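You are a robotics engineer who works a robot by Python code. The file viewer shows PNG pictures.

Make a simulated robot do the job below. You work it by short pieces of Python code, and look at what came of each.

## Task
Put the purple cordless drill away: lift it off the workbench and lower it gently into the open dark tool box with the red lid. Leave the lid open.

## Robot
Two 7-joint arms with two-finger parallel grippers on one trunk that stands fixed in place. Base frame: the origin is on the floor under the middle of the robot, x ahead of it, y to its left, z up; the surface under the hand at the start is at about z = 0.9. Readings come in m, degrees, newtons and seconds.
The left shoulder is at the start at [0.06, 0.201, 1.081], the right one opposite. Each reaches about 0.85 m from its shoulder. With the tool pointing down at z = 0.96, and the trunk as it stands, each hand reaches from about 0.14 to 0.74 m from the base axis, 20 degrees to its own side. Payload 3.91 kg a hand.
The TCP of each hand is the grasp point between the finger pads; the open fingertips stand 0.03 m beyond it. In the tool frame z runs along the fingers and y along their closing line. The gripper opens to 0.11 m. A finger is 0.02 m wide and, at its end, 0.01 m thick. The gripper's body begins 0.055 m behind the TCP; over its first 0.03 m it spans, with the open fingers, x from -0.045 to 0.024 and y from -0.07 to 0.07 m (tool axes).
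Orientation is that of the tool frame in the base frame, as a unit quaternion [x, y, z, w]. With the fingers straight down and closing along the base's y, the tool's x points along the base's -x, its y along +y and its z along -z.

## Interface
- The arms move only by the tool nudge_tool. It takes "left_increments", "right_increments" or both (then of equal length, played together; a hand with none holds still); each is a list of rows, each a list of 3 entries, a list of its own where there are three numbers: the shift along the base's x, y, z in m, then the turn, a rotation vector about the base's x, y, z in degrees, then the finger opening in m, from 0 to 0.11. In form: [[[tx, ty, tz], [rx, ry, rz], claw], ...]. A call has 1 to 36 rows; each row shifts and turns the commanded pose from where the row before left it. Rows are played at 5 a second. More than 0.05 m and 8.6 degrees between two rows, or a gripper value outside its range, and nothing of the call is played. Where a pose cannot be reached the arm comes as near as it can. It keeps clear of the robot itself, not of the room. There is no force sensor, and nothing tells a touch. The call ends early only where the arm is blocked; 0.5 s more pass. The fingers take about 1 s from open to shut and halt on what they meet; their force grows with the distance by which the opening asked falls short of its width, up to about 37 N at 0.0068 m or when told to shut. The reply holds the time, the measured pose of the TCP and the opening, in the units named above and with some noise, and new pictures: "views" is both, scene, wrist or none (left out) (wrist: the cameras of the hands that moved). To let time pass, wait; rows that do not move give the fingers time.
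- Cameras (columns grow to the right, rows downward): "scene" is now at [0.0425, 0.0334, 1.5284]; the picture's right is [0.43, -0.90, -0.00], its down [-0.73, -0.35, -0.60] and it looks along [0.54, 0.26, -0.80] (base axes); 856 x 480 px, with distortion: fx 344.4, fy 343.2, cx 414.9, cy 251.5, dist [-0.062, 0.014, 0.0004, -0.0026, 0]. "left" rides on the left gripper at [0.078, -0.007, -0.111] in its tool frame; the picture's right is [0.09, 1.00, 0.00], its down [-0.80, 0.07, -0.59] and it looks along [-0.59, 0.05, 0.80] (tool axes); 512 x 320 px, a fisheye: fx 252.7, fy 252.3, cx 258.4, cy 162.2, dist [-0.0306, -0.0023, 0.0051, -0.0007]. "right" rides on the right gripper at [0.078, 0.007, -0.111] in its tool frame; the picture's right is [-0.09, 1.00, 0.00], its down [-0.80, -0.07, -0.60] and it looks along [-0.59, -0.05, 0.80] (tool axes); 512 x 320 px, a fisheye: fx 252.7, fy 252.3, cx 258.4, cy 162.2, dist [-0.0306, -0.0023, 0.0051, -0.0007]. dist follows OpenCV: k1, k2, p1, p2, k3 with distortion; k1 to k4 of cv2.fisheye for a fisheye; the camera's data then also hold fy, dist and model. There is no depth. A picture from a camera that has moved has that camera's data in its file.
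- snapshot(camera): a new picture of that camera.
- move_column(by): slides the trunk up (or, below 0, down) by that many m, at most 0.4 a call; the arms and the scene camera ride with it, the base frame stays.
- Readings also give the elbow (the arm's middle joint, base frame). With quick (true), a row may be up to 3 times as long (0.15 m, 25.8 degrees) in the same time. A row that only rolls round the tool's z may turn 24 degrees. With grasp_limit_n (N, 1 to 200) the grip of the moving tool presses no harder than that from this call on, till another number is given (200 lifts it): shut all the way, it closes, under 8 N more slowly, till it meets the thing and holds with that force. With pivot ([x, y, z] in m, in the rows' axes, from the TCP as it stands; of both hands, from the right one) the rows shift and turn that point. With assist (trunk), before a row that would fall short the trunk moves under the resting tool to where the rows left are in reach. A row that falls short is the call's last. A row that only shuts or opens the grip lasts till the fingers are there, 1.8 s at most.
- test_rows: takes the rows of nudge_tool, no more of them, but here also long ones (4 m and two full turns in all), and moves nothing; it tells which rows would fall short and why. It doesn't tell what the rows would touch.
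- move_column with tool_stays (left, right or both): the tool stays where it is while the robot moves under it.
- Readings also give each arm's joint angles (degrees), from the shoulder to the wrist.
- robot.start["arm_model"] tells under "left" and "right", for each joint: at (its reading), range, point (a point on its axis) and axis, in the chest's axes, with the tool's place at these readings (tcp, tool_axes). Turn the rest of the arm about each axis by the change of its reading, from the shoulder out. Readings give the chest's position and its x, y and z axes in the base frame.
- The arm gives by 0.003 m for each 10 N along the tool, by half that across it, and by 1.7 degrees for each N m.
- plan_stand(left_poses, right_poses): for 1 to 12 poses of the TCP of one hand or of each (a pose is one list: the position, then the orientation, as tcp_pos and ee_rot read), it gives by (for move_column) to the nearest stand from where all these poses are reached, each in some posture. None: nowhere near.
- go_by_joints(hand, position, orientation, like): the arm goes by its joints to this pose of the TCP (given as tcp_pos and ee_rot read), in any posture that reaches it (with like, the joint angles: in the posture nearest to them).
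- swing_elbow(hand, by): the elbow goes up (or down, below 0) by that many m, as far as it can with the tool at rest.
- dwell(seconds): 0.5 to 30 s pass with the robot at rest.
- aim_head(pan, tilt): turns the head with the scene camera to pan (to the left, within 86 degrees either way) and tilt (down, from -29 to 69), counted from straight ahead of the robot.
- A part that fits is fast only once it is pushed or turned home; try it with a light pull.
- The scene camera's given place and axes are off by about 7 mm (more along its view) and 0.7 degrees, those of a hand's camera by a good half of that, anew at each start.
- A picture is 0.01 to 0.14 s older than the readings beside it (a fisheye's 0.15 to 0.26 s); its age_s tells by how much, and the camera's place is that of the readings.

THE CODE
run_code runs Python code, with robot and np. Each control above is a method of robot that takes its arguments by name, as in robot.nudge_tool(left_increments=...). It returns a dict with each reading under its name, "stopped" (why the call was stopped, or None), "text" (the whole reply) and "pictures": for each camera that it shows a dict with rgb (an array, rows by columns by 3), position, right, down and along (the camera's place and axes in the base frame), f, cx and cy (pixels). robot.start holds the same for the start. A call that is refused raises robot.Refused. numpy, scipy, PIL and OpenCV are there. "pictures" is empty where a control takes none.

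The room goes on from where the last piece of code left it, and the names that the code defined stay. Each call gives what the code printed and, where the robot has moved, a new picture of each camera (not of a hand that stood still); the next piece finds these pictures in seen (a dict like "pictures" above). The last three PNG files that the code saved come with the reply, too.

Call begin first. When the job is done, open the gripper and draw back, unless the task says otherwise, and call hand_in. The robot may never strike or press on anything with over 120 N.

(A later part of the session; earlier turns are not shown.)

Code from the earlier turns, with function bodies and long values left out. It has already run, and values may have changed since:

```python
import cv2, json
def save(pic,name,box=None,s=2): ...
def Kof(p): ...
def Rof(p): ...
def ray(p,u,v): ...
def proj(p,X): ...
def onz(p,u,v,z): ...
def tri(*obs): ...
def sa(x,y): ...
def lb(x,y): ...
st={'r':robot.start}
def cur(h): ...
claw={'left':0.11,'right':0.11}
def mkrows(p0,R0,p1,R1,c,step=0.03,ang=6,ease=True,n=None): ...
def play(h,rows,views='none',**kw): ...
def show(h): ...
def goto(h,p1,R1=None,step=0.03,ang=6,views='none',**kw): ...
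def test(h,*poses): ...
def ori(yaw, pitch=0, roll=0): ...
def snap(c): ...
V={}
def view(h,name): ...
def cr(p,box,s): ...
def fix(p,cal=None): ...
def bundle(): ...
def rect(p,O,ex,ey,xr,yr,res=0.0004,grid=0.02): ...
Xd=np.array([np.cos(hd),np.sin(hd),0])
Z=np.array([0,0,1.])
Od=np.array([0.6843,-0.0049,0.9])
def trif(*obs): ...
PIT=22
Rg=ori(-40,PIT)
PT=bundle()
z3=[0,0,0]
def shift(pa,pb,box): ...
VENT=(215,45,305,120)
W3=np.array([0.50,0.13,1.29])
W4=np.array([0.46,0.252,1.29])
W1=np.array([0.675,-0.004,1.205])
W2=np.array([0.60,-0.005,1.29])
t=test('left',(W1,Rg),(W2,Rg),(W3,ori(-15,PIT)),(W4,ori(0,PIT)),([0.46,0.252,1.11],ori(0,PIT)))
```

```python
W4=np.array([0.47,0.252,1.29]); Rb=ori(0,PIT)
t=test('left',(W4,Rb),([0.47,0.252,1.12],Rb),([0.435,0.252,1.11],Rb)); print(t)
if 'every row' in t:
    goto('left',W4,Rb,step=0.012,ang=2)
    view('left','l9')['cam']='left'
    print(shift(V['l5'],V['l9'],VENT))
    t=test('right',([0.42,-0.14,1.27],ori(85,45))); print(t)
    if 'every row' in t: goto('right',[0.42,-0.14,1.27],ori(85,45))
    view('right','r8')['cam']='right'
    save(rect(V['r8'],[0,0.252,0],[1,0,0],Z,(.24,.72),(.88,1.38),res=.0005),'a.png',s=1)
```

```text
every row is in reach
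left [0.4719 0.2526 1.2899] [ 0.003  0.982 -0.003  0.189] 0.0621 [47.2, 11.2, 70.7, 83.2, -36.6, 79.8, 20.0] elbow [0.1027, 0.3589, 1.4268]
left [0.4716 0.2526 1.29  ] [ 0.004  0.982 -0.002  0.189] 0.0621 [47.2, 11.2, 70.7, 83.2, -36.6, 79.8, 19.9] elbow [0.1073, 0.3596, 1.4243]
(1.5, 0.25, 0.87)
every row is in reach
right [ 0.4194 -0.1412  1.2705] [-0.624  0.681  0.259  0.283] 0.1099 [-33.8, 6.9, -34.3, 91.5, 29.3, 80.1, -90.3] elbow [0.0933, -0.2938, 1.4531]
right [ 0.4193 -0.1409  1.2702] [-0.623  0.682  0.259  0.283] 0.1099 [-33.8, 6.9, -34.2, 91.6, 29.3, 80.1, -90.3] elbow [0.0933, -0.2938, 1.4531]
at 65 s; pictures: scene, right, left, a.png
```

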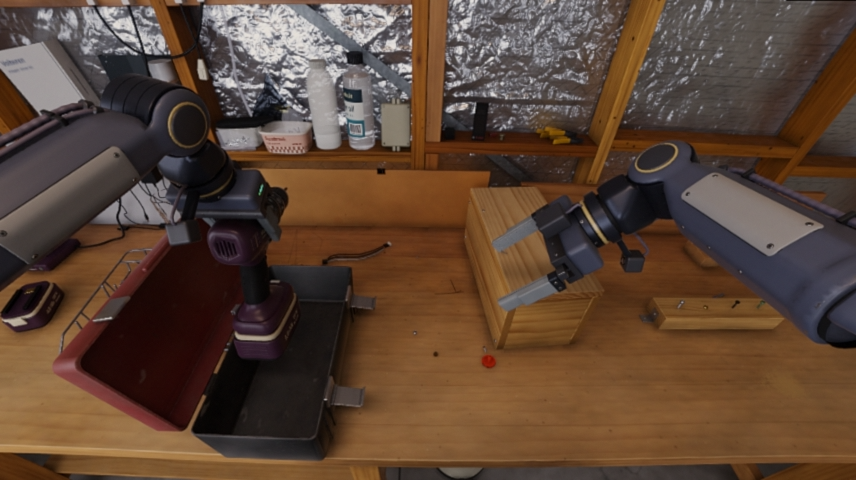

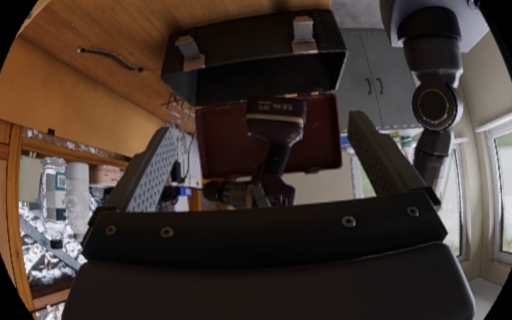

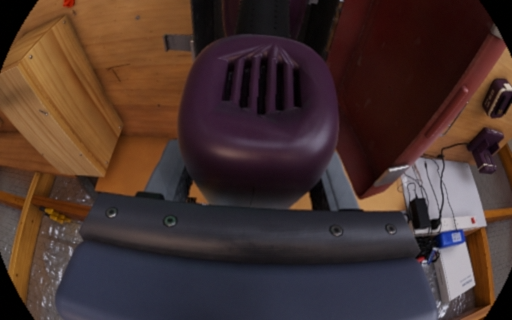

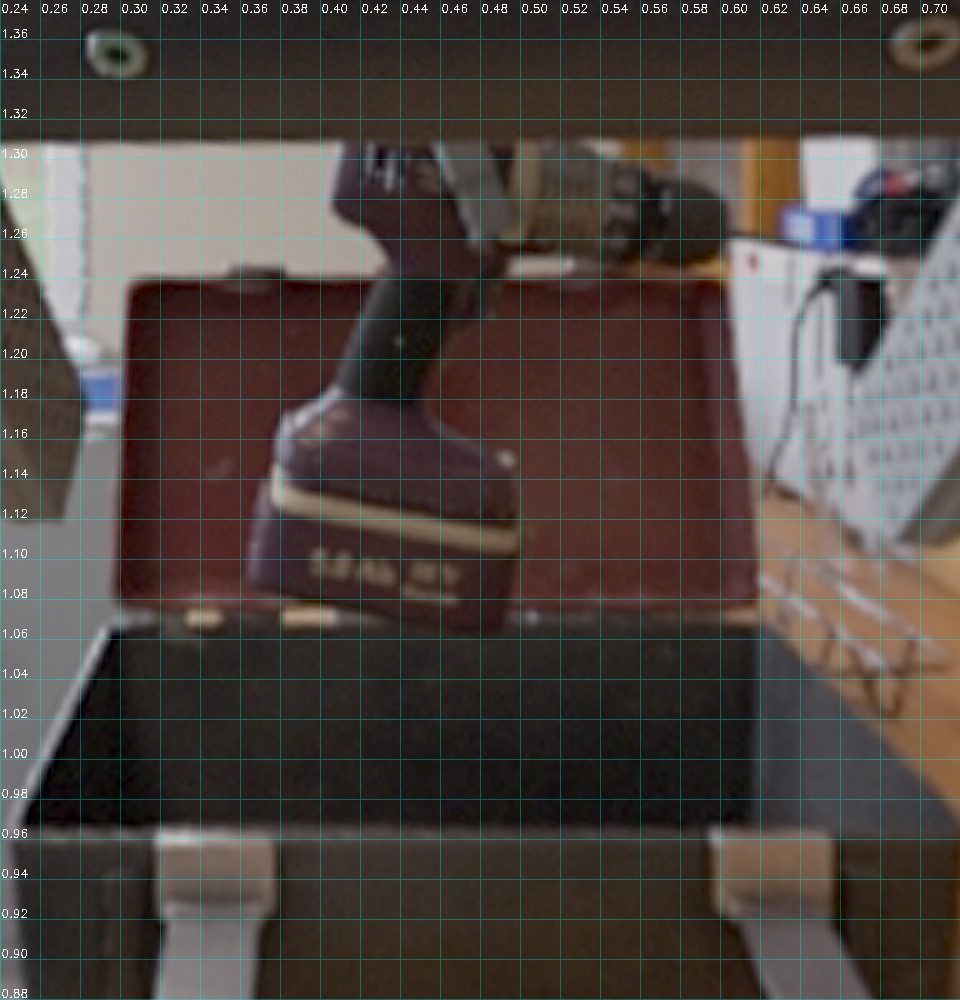

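```python
st['r']=robot.aim_head(pan=25,tilt=55)
goto('left',[0.47,0.251,1.138],Rb,step=0.01)
def look(n):
    view('left','l'+n)['cam']='left'
    V['r'+n]=snap('right'); V['r'+n]['cam']='right'
    V['s'+n]=snap('scene'); V['s'+n]['cam']='scene'
    print('vent shift',shift(V['l5'],V['l'+n],VENT))
    save(rect(V['r'+n],[0,0.252,0],[1,0,0],Z,(.26,.70),(.92,1.26),res=.0005),'a.png',s=1)
    im=V['s'+n]['rgb'][120:400,280:560]; save((255*(im/255.)**.6).astype(np.uint8),'b.png',s=3)
look('10')
```

```text
left [0.4698 0.2512 1.139 ] [ 0.     0.982 -0.002  0.19 ] 0.0621 [50.5, 15.3, 64.0, 106.7, -45.7, 54.9, 29.9] elbow [0.1163, 0.3772, 1.4142]
left [0.4698 0.2513 1.139 ] [-0.001  0.982 -0.002  0.19 ] 0.0621 [50.6, 15.3, 64.0, 106.7, -45.6, 54.9, 29.9] elbow [0.1163, 0.3772, 1.4142]
vent shift (1.25, 0.25, 0.9)
at 72 s; pictures: scene, left, a.png, b.png
```

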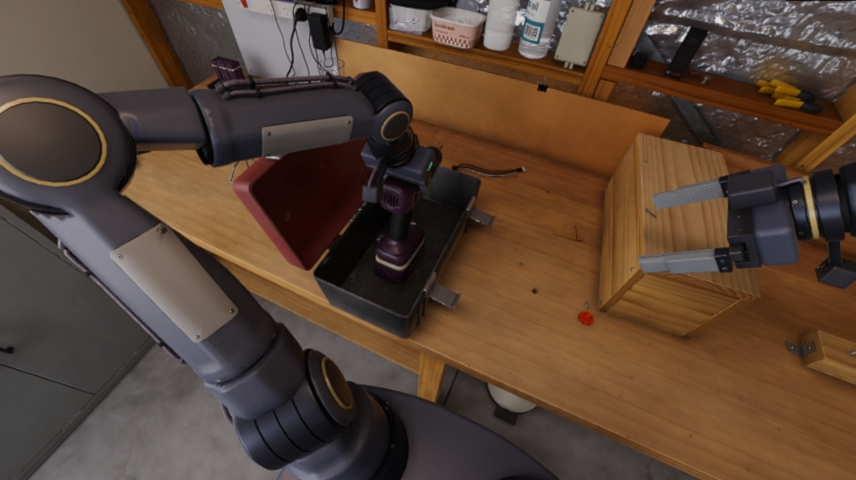

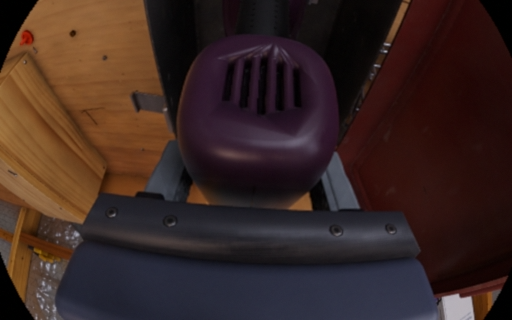

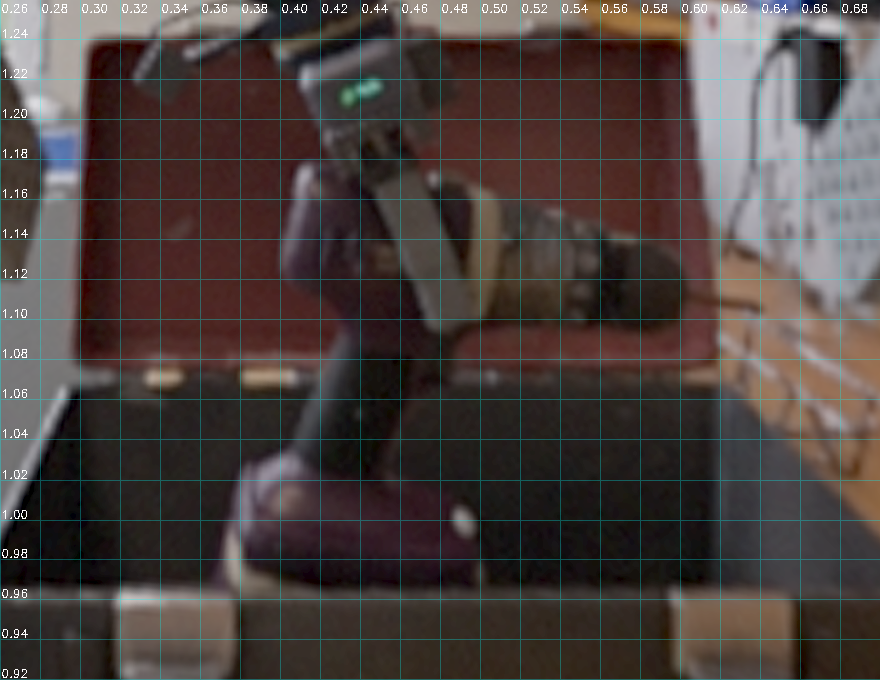

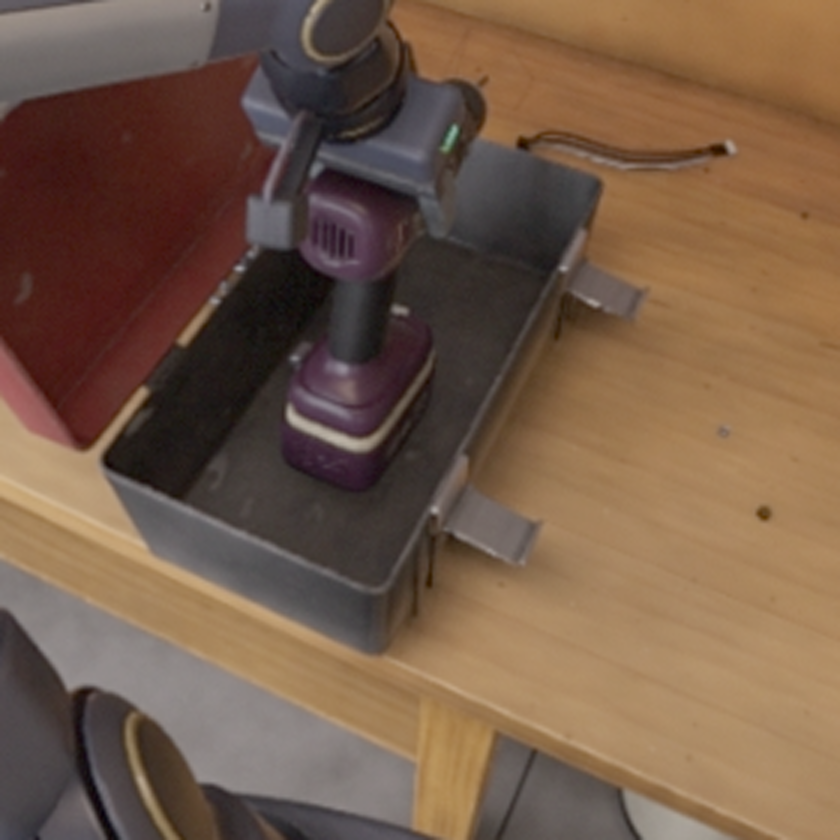

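```python
play('left',[[[0.001,0,-0.002],z3,0.0]]*5); view('left','t0')['cam']='left'
print(shift(V['l10'],V['t0'],VENT))
for i in range(6):
    play('left',[[[-0.001,0,-0.001],z3,0.0]]*2); p=view('left','t%d'%(i+1)); p['cam']='left'
    s=shift(V['l10'],p,VENT); print(i,s)
    if abs(s[1])>=1: break
look('11')
```

```text
left [0.4762 0.2513 1.1303] [-0.001  0.982 -0.002  0.19 ] 0.0621 [49.6, 17.8, 63.5, 106.8, -48.7, 54.6, 32.0] elbow [0.1249, 0.3835, 1.4075]
(0.0, 0.0, 1.0)
left [0.4723 0.2514 1.128 ] [-0.001  0.982 -0.002  0.19 ] 0.0621 [50.2, 17.3, 63.5, 107.5, -48.5, 53.9, 31.8] elbow [0.1229, 0.3847, 1.4085]
0 (0.0, 0.0, 1.0)
left [0.4706 0.2503 1.126 ] [0.    0.982 0.001 0.19 ] 0.0621 [50.1, 17.0, 63.3, 108.1, -48.8, 53.7, 32.3] elbow [0.124, 0.385, 1.4084]
1 (0.0, 0.0, 0.99)
left [0.467  0.2505 1.1245] [0.    0.981 0.002 0.193] 0.0621 [50.6, 16.4, 63.4, 109.0, -48.6, 52.8, 32.3] elbow [0.12, 0.3795, 1.4133]
2 (0.0, 0.0, 1.0)
left [0.4644 0.2493 1.1229] [0.    0.981 0.003 0.194] 0.0621 [50.5, 16.1, 63.4, 109.4, -48.8, 52.6, 32.7] elbow [0.12, 0.3836, 1.4083]
3 (0.0, -0.5, 0.99)
left [0.4621 0.2505 1.1241] [0.    0.981 0.003 0.192] 0.0621 [50.9, 15.6, 63.5, 109.9, -48.4, 52.3, 32.6] elbow [0.1162, 0.3788, 1.4116]
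4 (0.25, -1.75, 0.98)
left [0.4621 0.2505 1.1241] [0.    0.981 0.003 0.192] 0.0621 [50.9, 15.6, 63.5, 109.9, -48.4, 52.3, 32.6] elbow [0.1162, 0.3788, 1.4116]
vent shift (1.75, -2.0, 0.89)
at 82 s; pictures: scene, left, a.png, b.png
```

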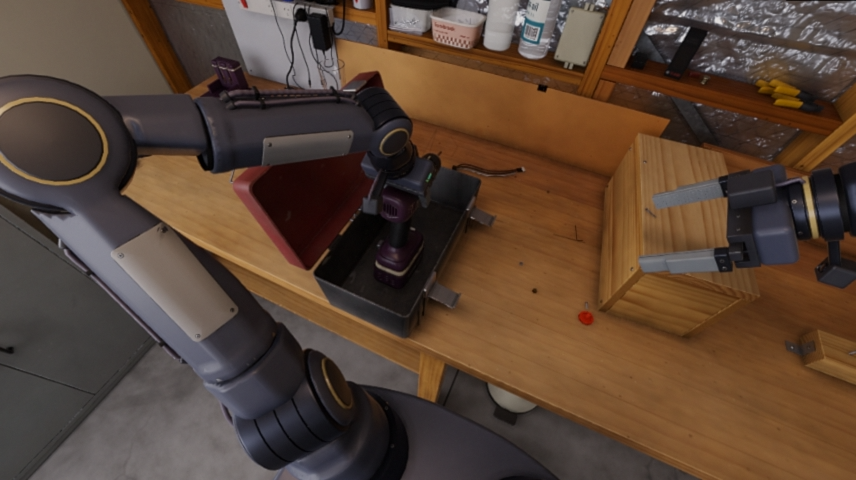

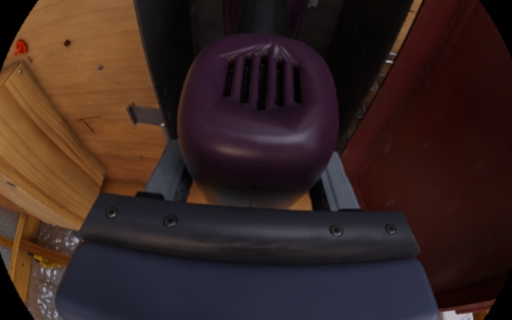

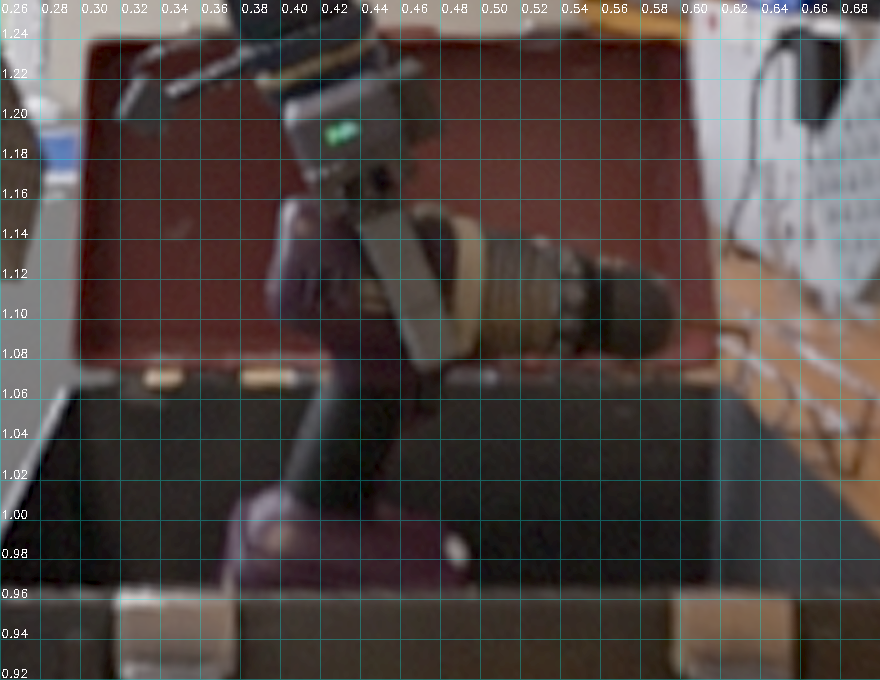

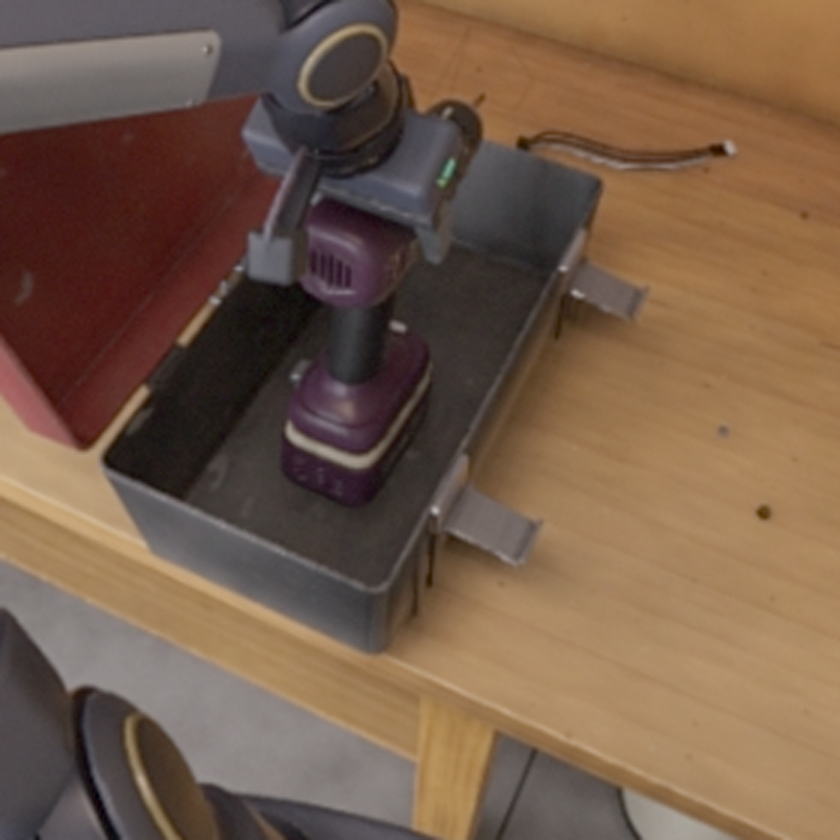

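```python
ims=[]
for i,dz in enumerate((-0.002,-0.0025)):
    play('left',[[[-0.012/6,0,dz/6],z3,0.0]]*6); p=view('left','u%d'%i); p['cam']='left'
    ims.append(p['rgb'][:220,140:380])
look('12')
save(np.hstack(ims+[V['l4']['rgb'][:220,140:380]]),'c.png',s=2)
```

```text
left [0.4516 0.2499 1.1219] [-0.001  0.981  0.001  0.193] 0.0621 [53.5, 13.2, 64.5, 112.0, -46.0, 50.4, 31.1] elbow [0.105, 0.3705, 1.4197]
left [0.437  0.2502 1.1199] [ 0.     0.982 -0.001  0.191] 0.0621 [56.6, 10.0, 65.6, 114.6, -42.7, 47.9, 28.9] elbow [0.0895, 0.3613, 1.428]
left [0.4371 0.2502 1.1199] [ 0.     0.982 -0.001  0.191] 0.0621 [56.6, 10.0, 65.6, 114.6, -42.7, 47.9, 28.9] elbow [0.0895, 0.3613, 1.428]
vent shift (2.75, -9.75, 0.73)
at 87 s; pictures: scene, left, a.png, b.png, c.png
```

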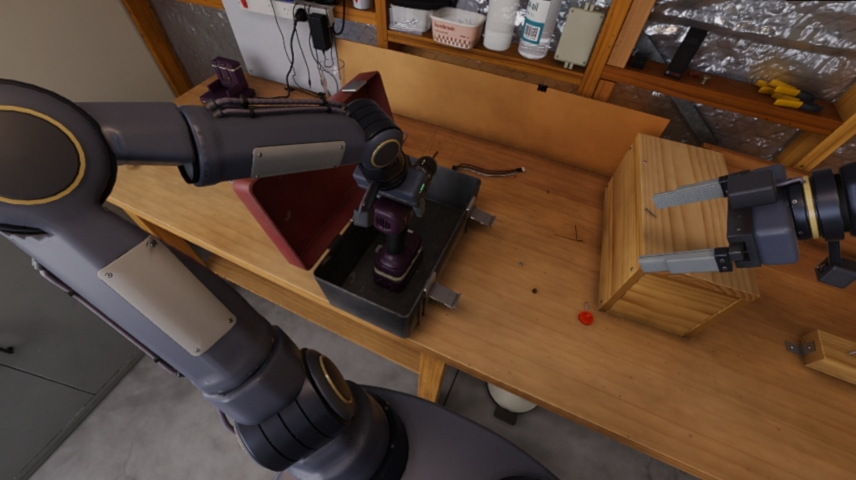

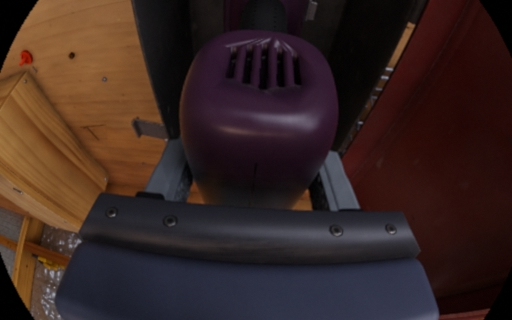

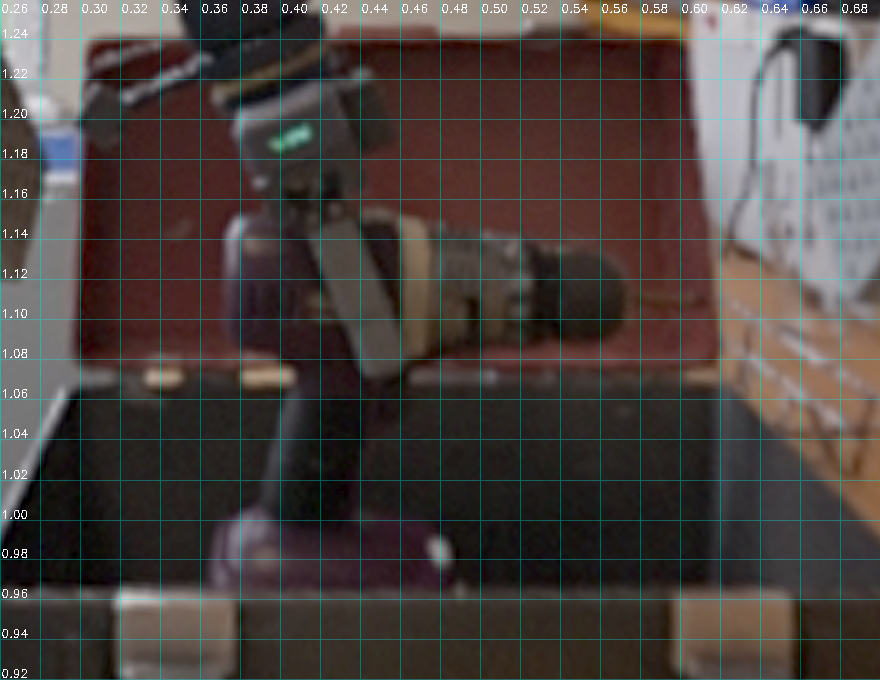

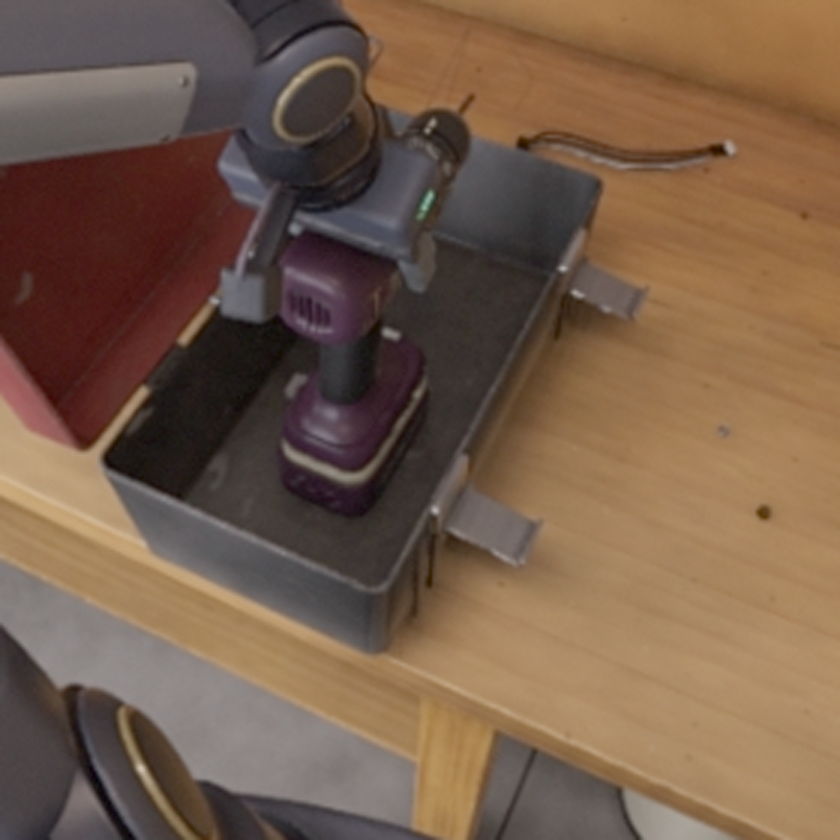

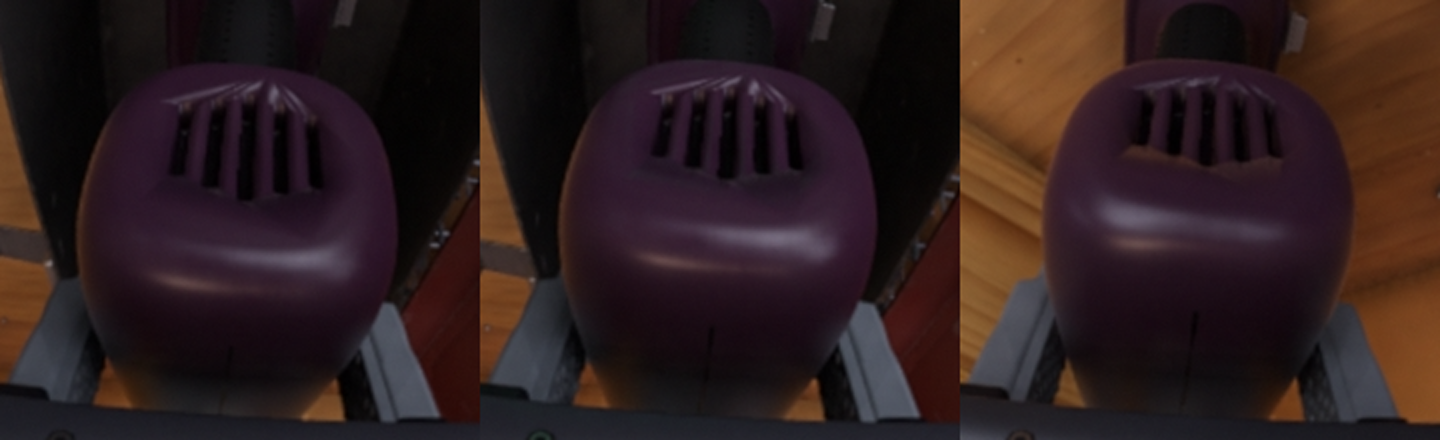

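```python
play('left',[[[-0.008/6,0,-0.0035/6],z3,0.0]]*6)
look('13')
save(np.hstack([V[k]['rgb'][:220,140:380] for k in ('l12','l13','l4')]),'c.png',s=2)
```

```text
left [0.4306 0.2493 1.117 ] [-0.001  0.981 -0.002  0.192] 0.0621 [58.2, 8.2, 66.0, 116.1, -40.9, 46.3, 27.7] elbow [0.0833, 0.3555, 1.4325]
vent shift (3.0, -12.75, 0.65)
at 89 s; pictures: scene, left, a.png, b.png, c.png
```

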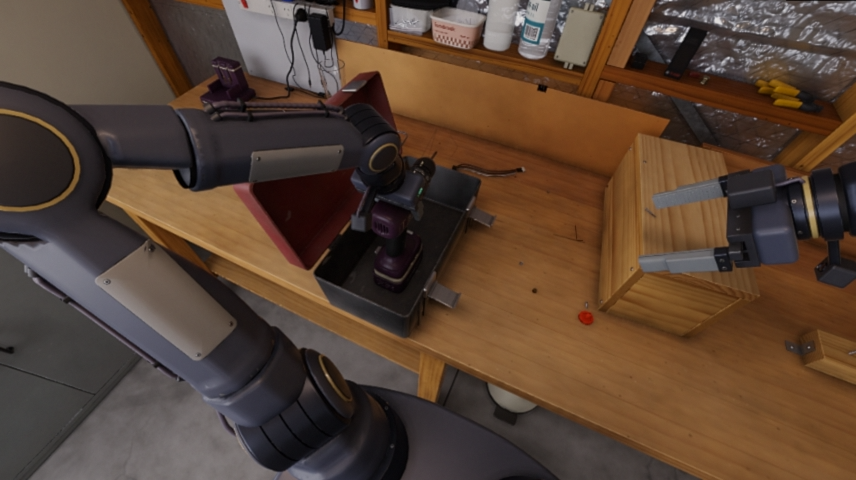

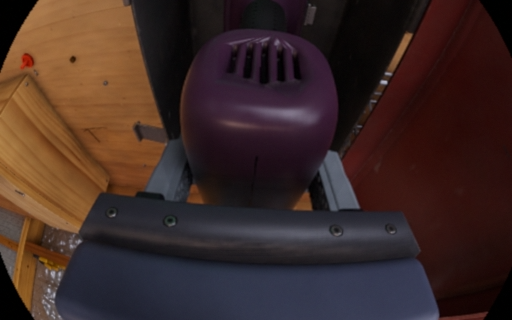

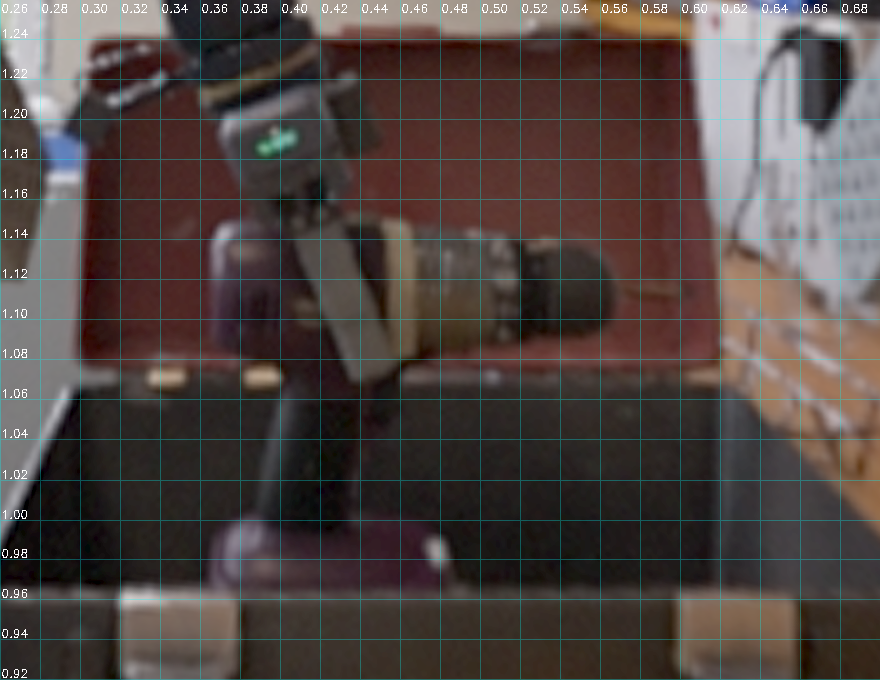

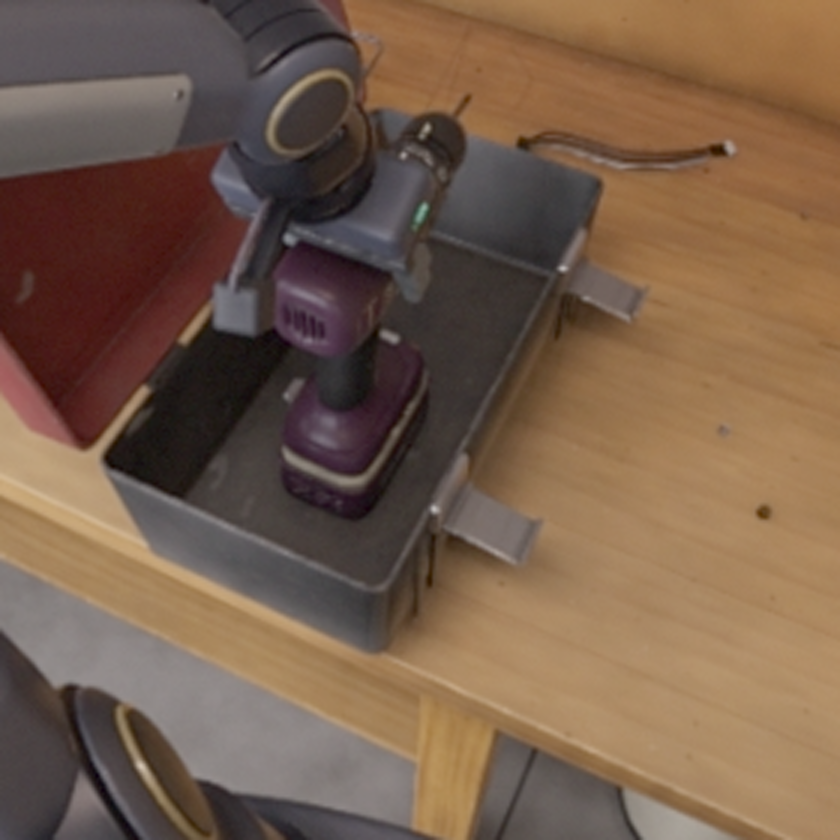

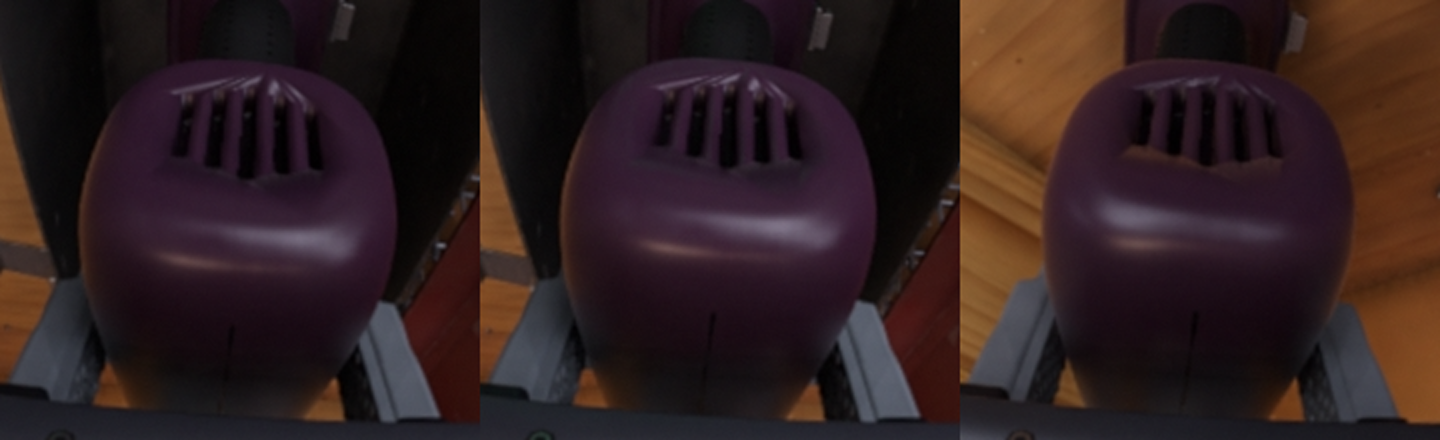

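```python
play('left',[[z3,z3,c] for c in (0.054,0.057,0.060,0.063,0.066,0.069,0.072)])
st['r']=robot.dwell(seconds=1.0)
play('left',[[z3,z3,c] for c in (0.08,0.09,0.10,0.11)]); claw['left']=0.11
look('14')
```

```text
left [0.4322 0.2509 1.1106] [0.001 0.981 0.    0.192] 0.1101 [57.1, 9.3, 65.0, 116.4, -42.8, 46.1, 28.9] elbow [0.0897, 0.3564, 1.43]
vent shift (10.75, -18.0, 0.66)
at 95 s; pictures: scene, left, a.png, b.png
```

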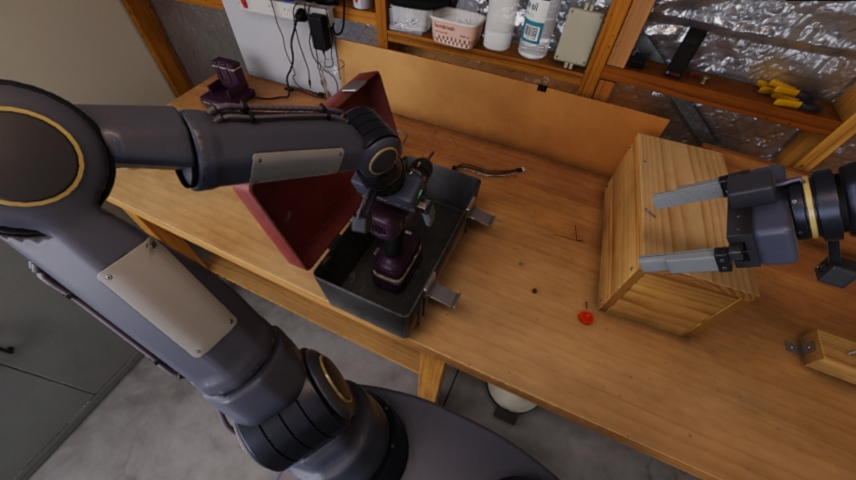

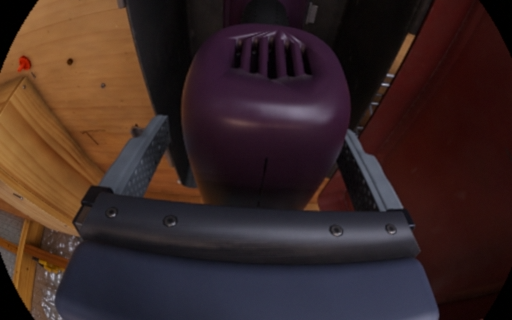

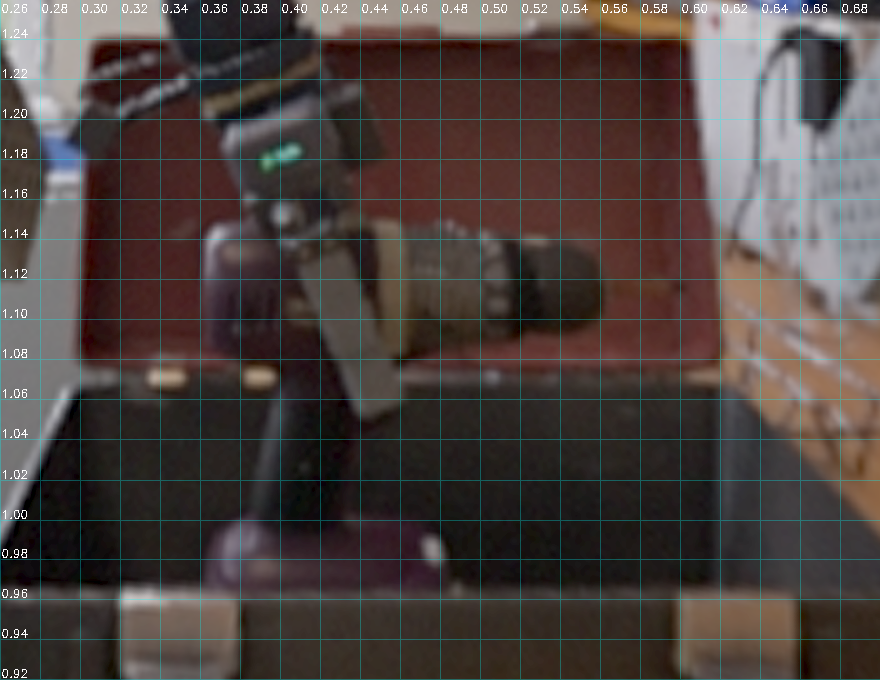

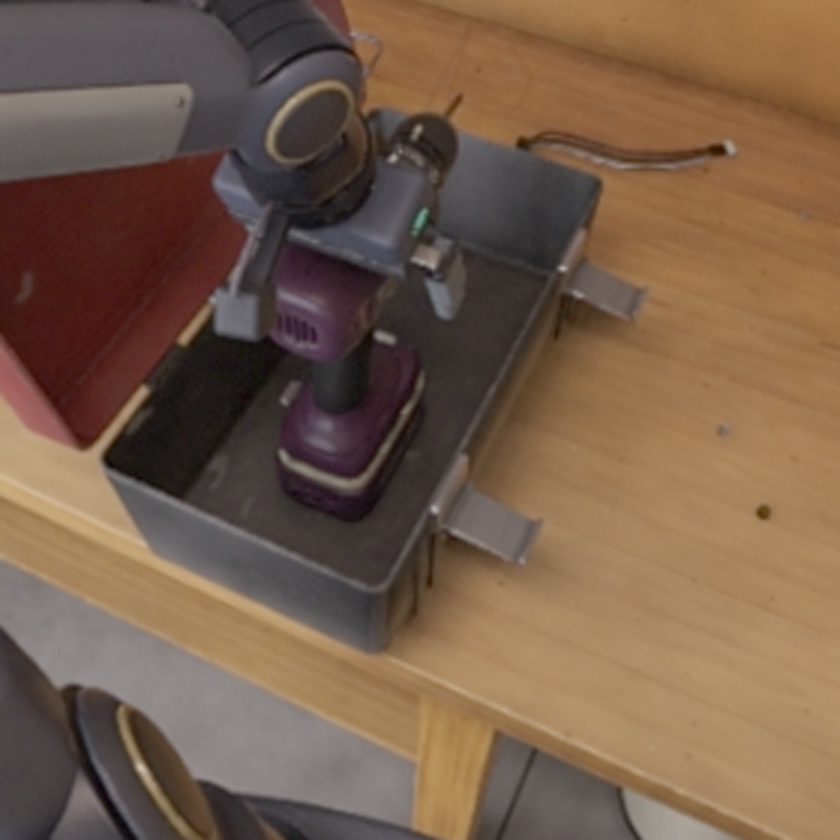

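```python
p,Rm,_=cur('left')
goto('left',p+[-0.005,0.002,0.13],Rm,step=0.012)
t=test('left',([0.33,0.25,1.38],ori(0,5))); print(t)
if 'every row' in t: goto('left',[0.33,0.25,1.38],ori(0,5),step=0.025)
st['r']=robot.dwell(seconds=3)
look('15')
t=test('right',([0.41,-0.34,1.28],ori(30,15))); print(t)
if 'every row' in t: goto('right',[0.41,-0.34,1.28],ori(30,15))
save(rect(V['l15'],[0,0,1.022],[1,0,0],[0,1,0],(.22,.72),(.04,.52),res=.0006),'c.png',s=1)
Sf=snap('scene'); Sf['cam']='scene'
for n in ('boxNR','boxFR','latchA','red','nut','crate'): print(n,proj(fix(Sf),PT[n]).round(1))
```

```text
left [0.4292 0.2534 1.2417] [-0.001  0.981  0.002  0.192] 0.1101 [64.0, -7.8, 67.4, 99.4, -14.8, 62.8, 5.0] elbow [0.0388, 0.2768, 1.4597]
every row is in reach
left [0.3294 0.2491 1.3803] [ 0.     0.999 -0.001  0.046] 0.1101 [60.6, -13.7, 64.1, 73.9, -8.1, 107.6, -0.4] elbow [0.0202, 0.2492, 1.4644]
left [0.3295 0.2491 1.38  ] [ 0.     0.999 -0.001  0.046] 0.1101 [60.6, -13.7, 64.2, 73.9, -8.1, 107.6, -0.4] elbow [0.0218, 0.2493, 1.462]
vent shift (19.75, 13.5, 0.16)
every row is in reach
right [ 0.4113 -0.3394  1.2814] [-0.261  0.957  0.033  0.124] 0.1099 [-29.7, -0.2, -35.9, 81.6, -10.8, 84.4, -39.3] elbow [0.0619, -0.3164, 1.4487]
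boxNR [[407.5 315.6]]
boxFR [[479.5 180. ]]
latchA [[495.2 215.6]]
red [[585.4 317.3]]
nut [[534.2 290.4]]
crate [[641.4 262.3]]
at 109 s; pictures: scene, right, left, a.png, b.png, c.png
```

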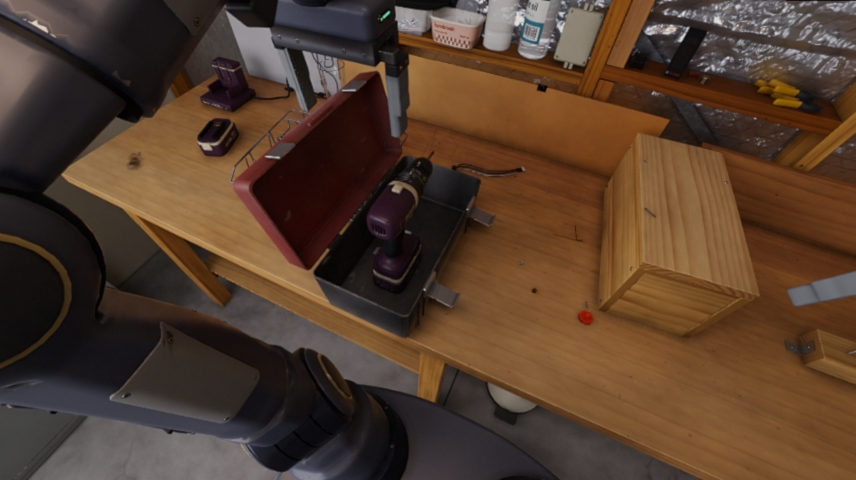

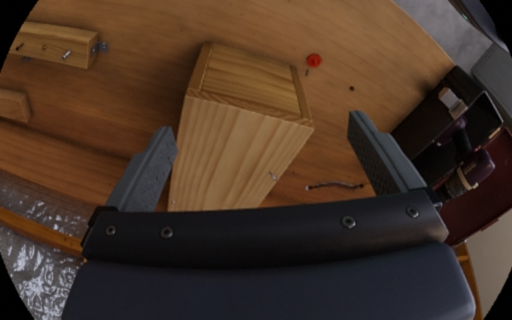

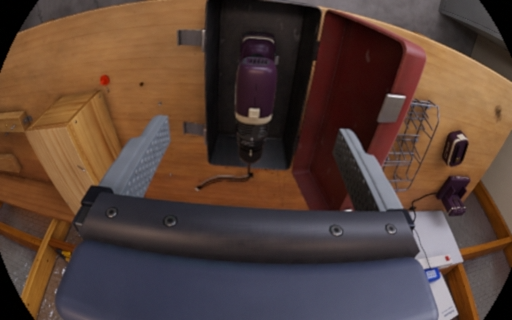

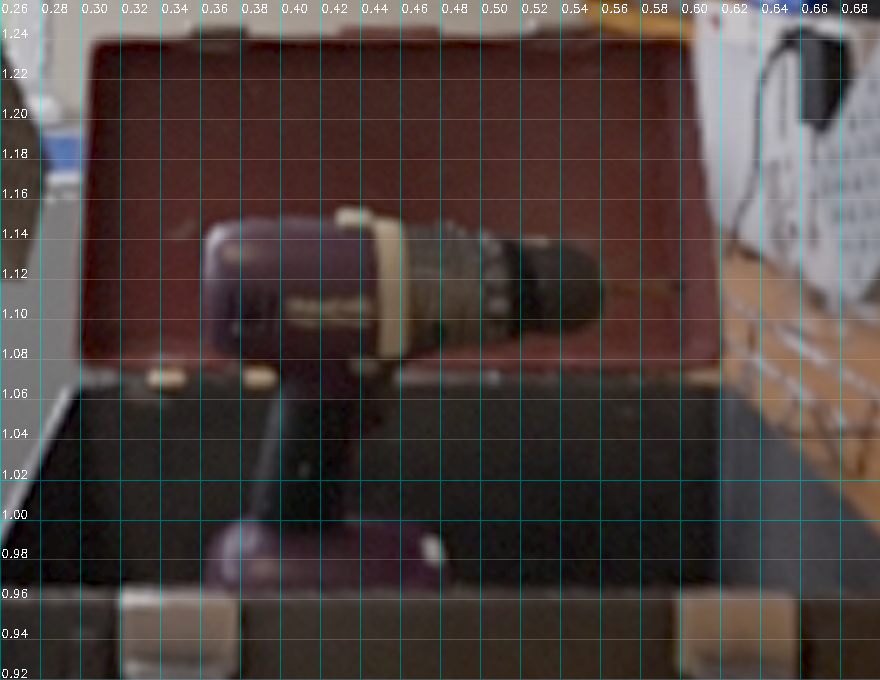

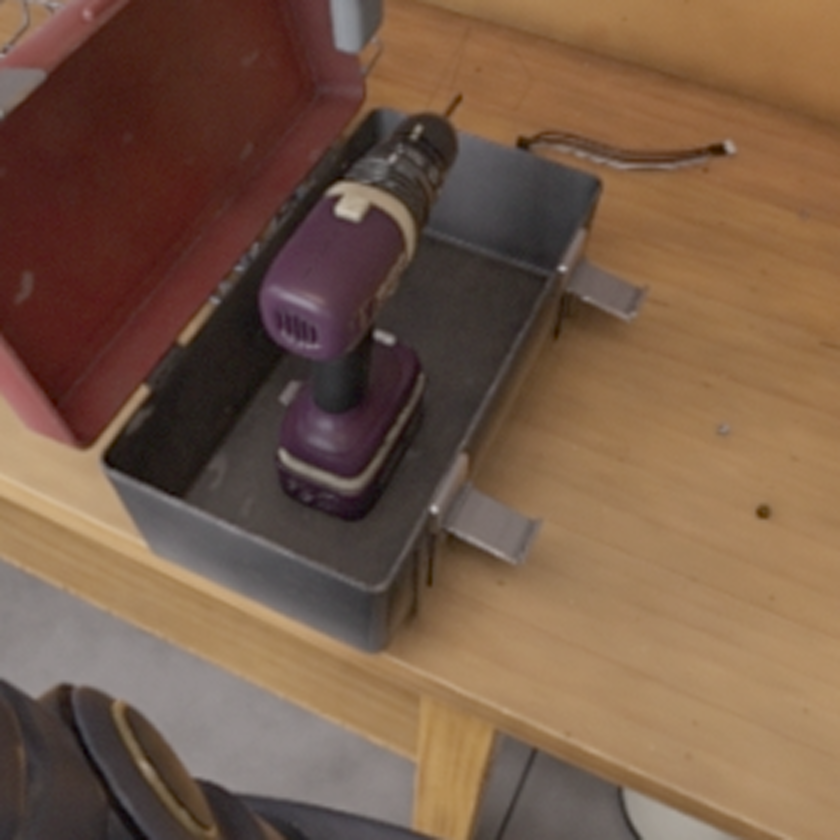

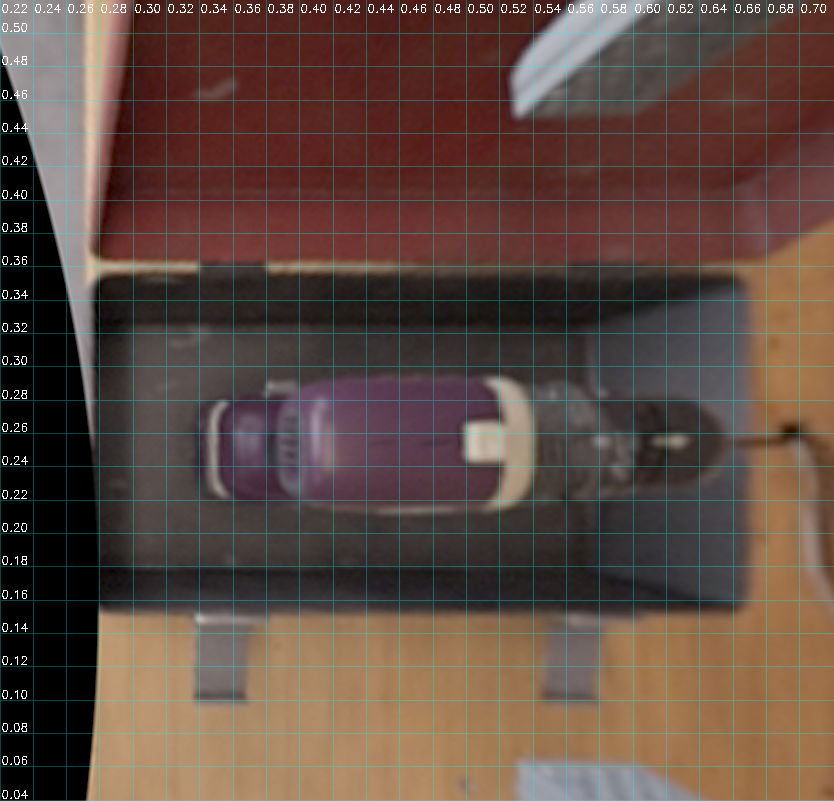

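Request:
hand_in()

```text
Handed in.
```

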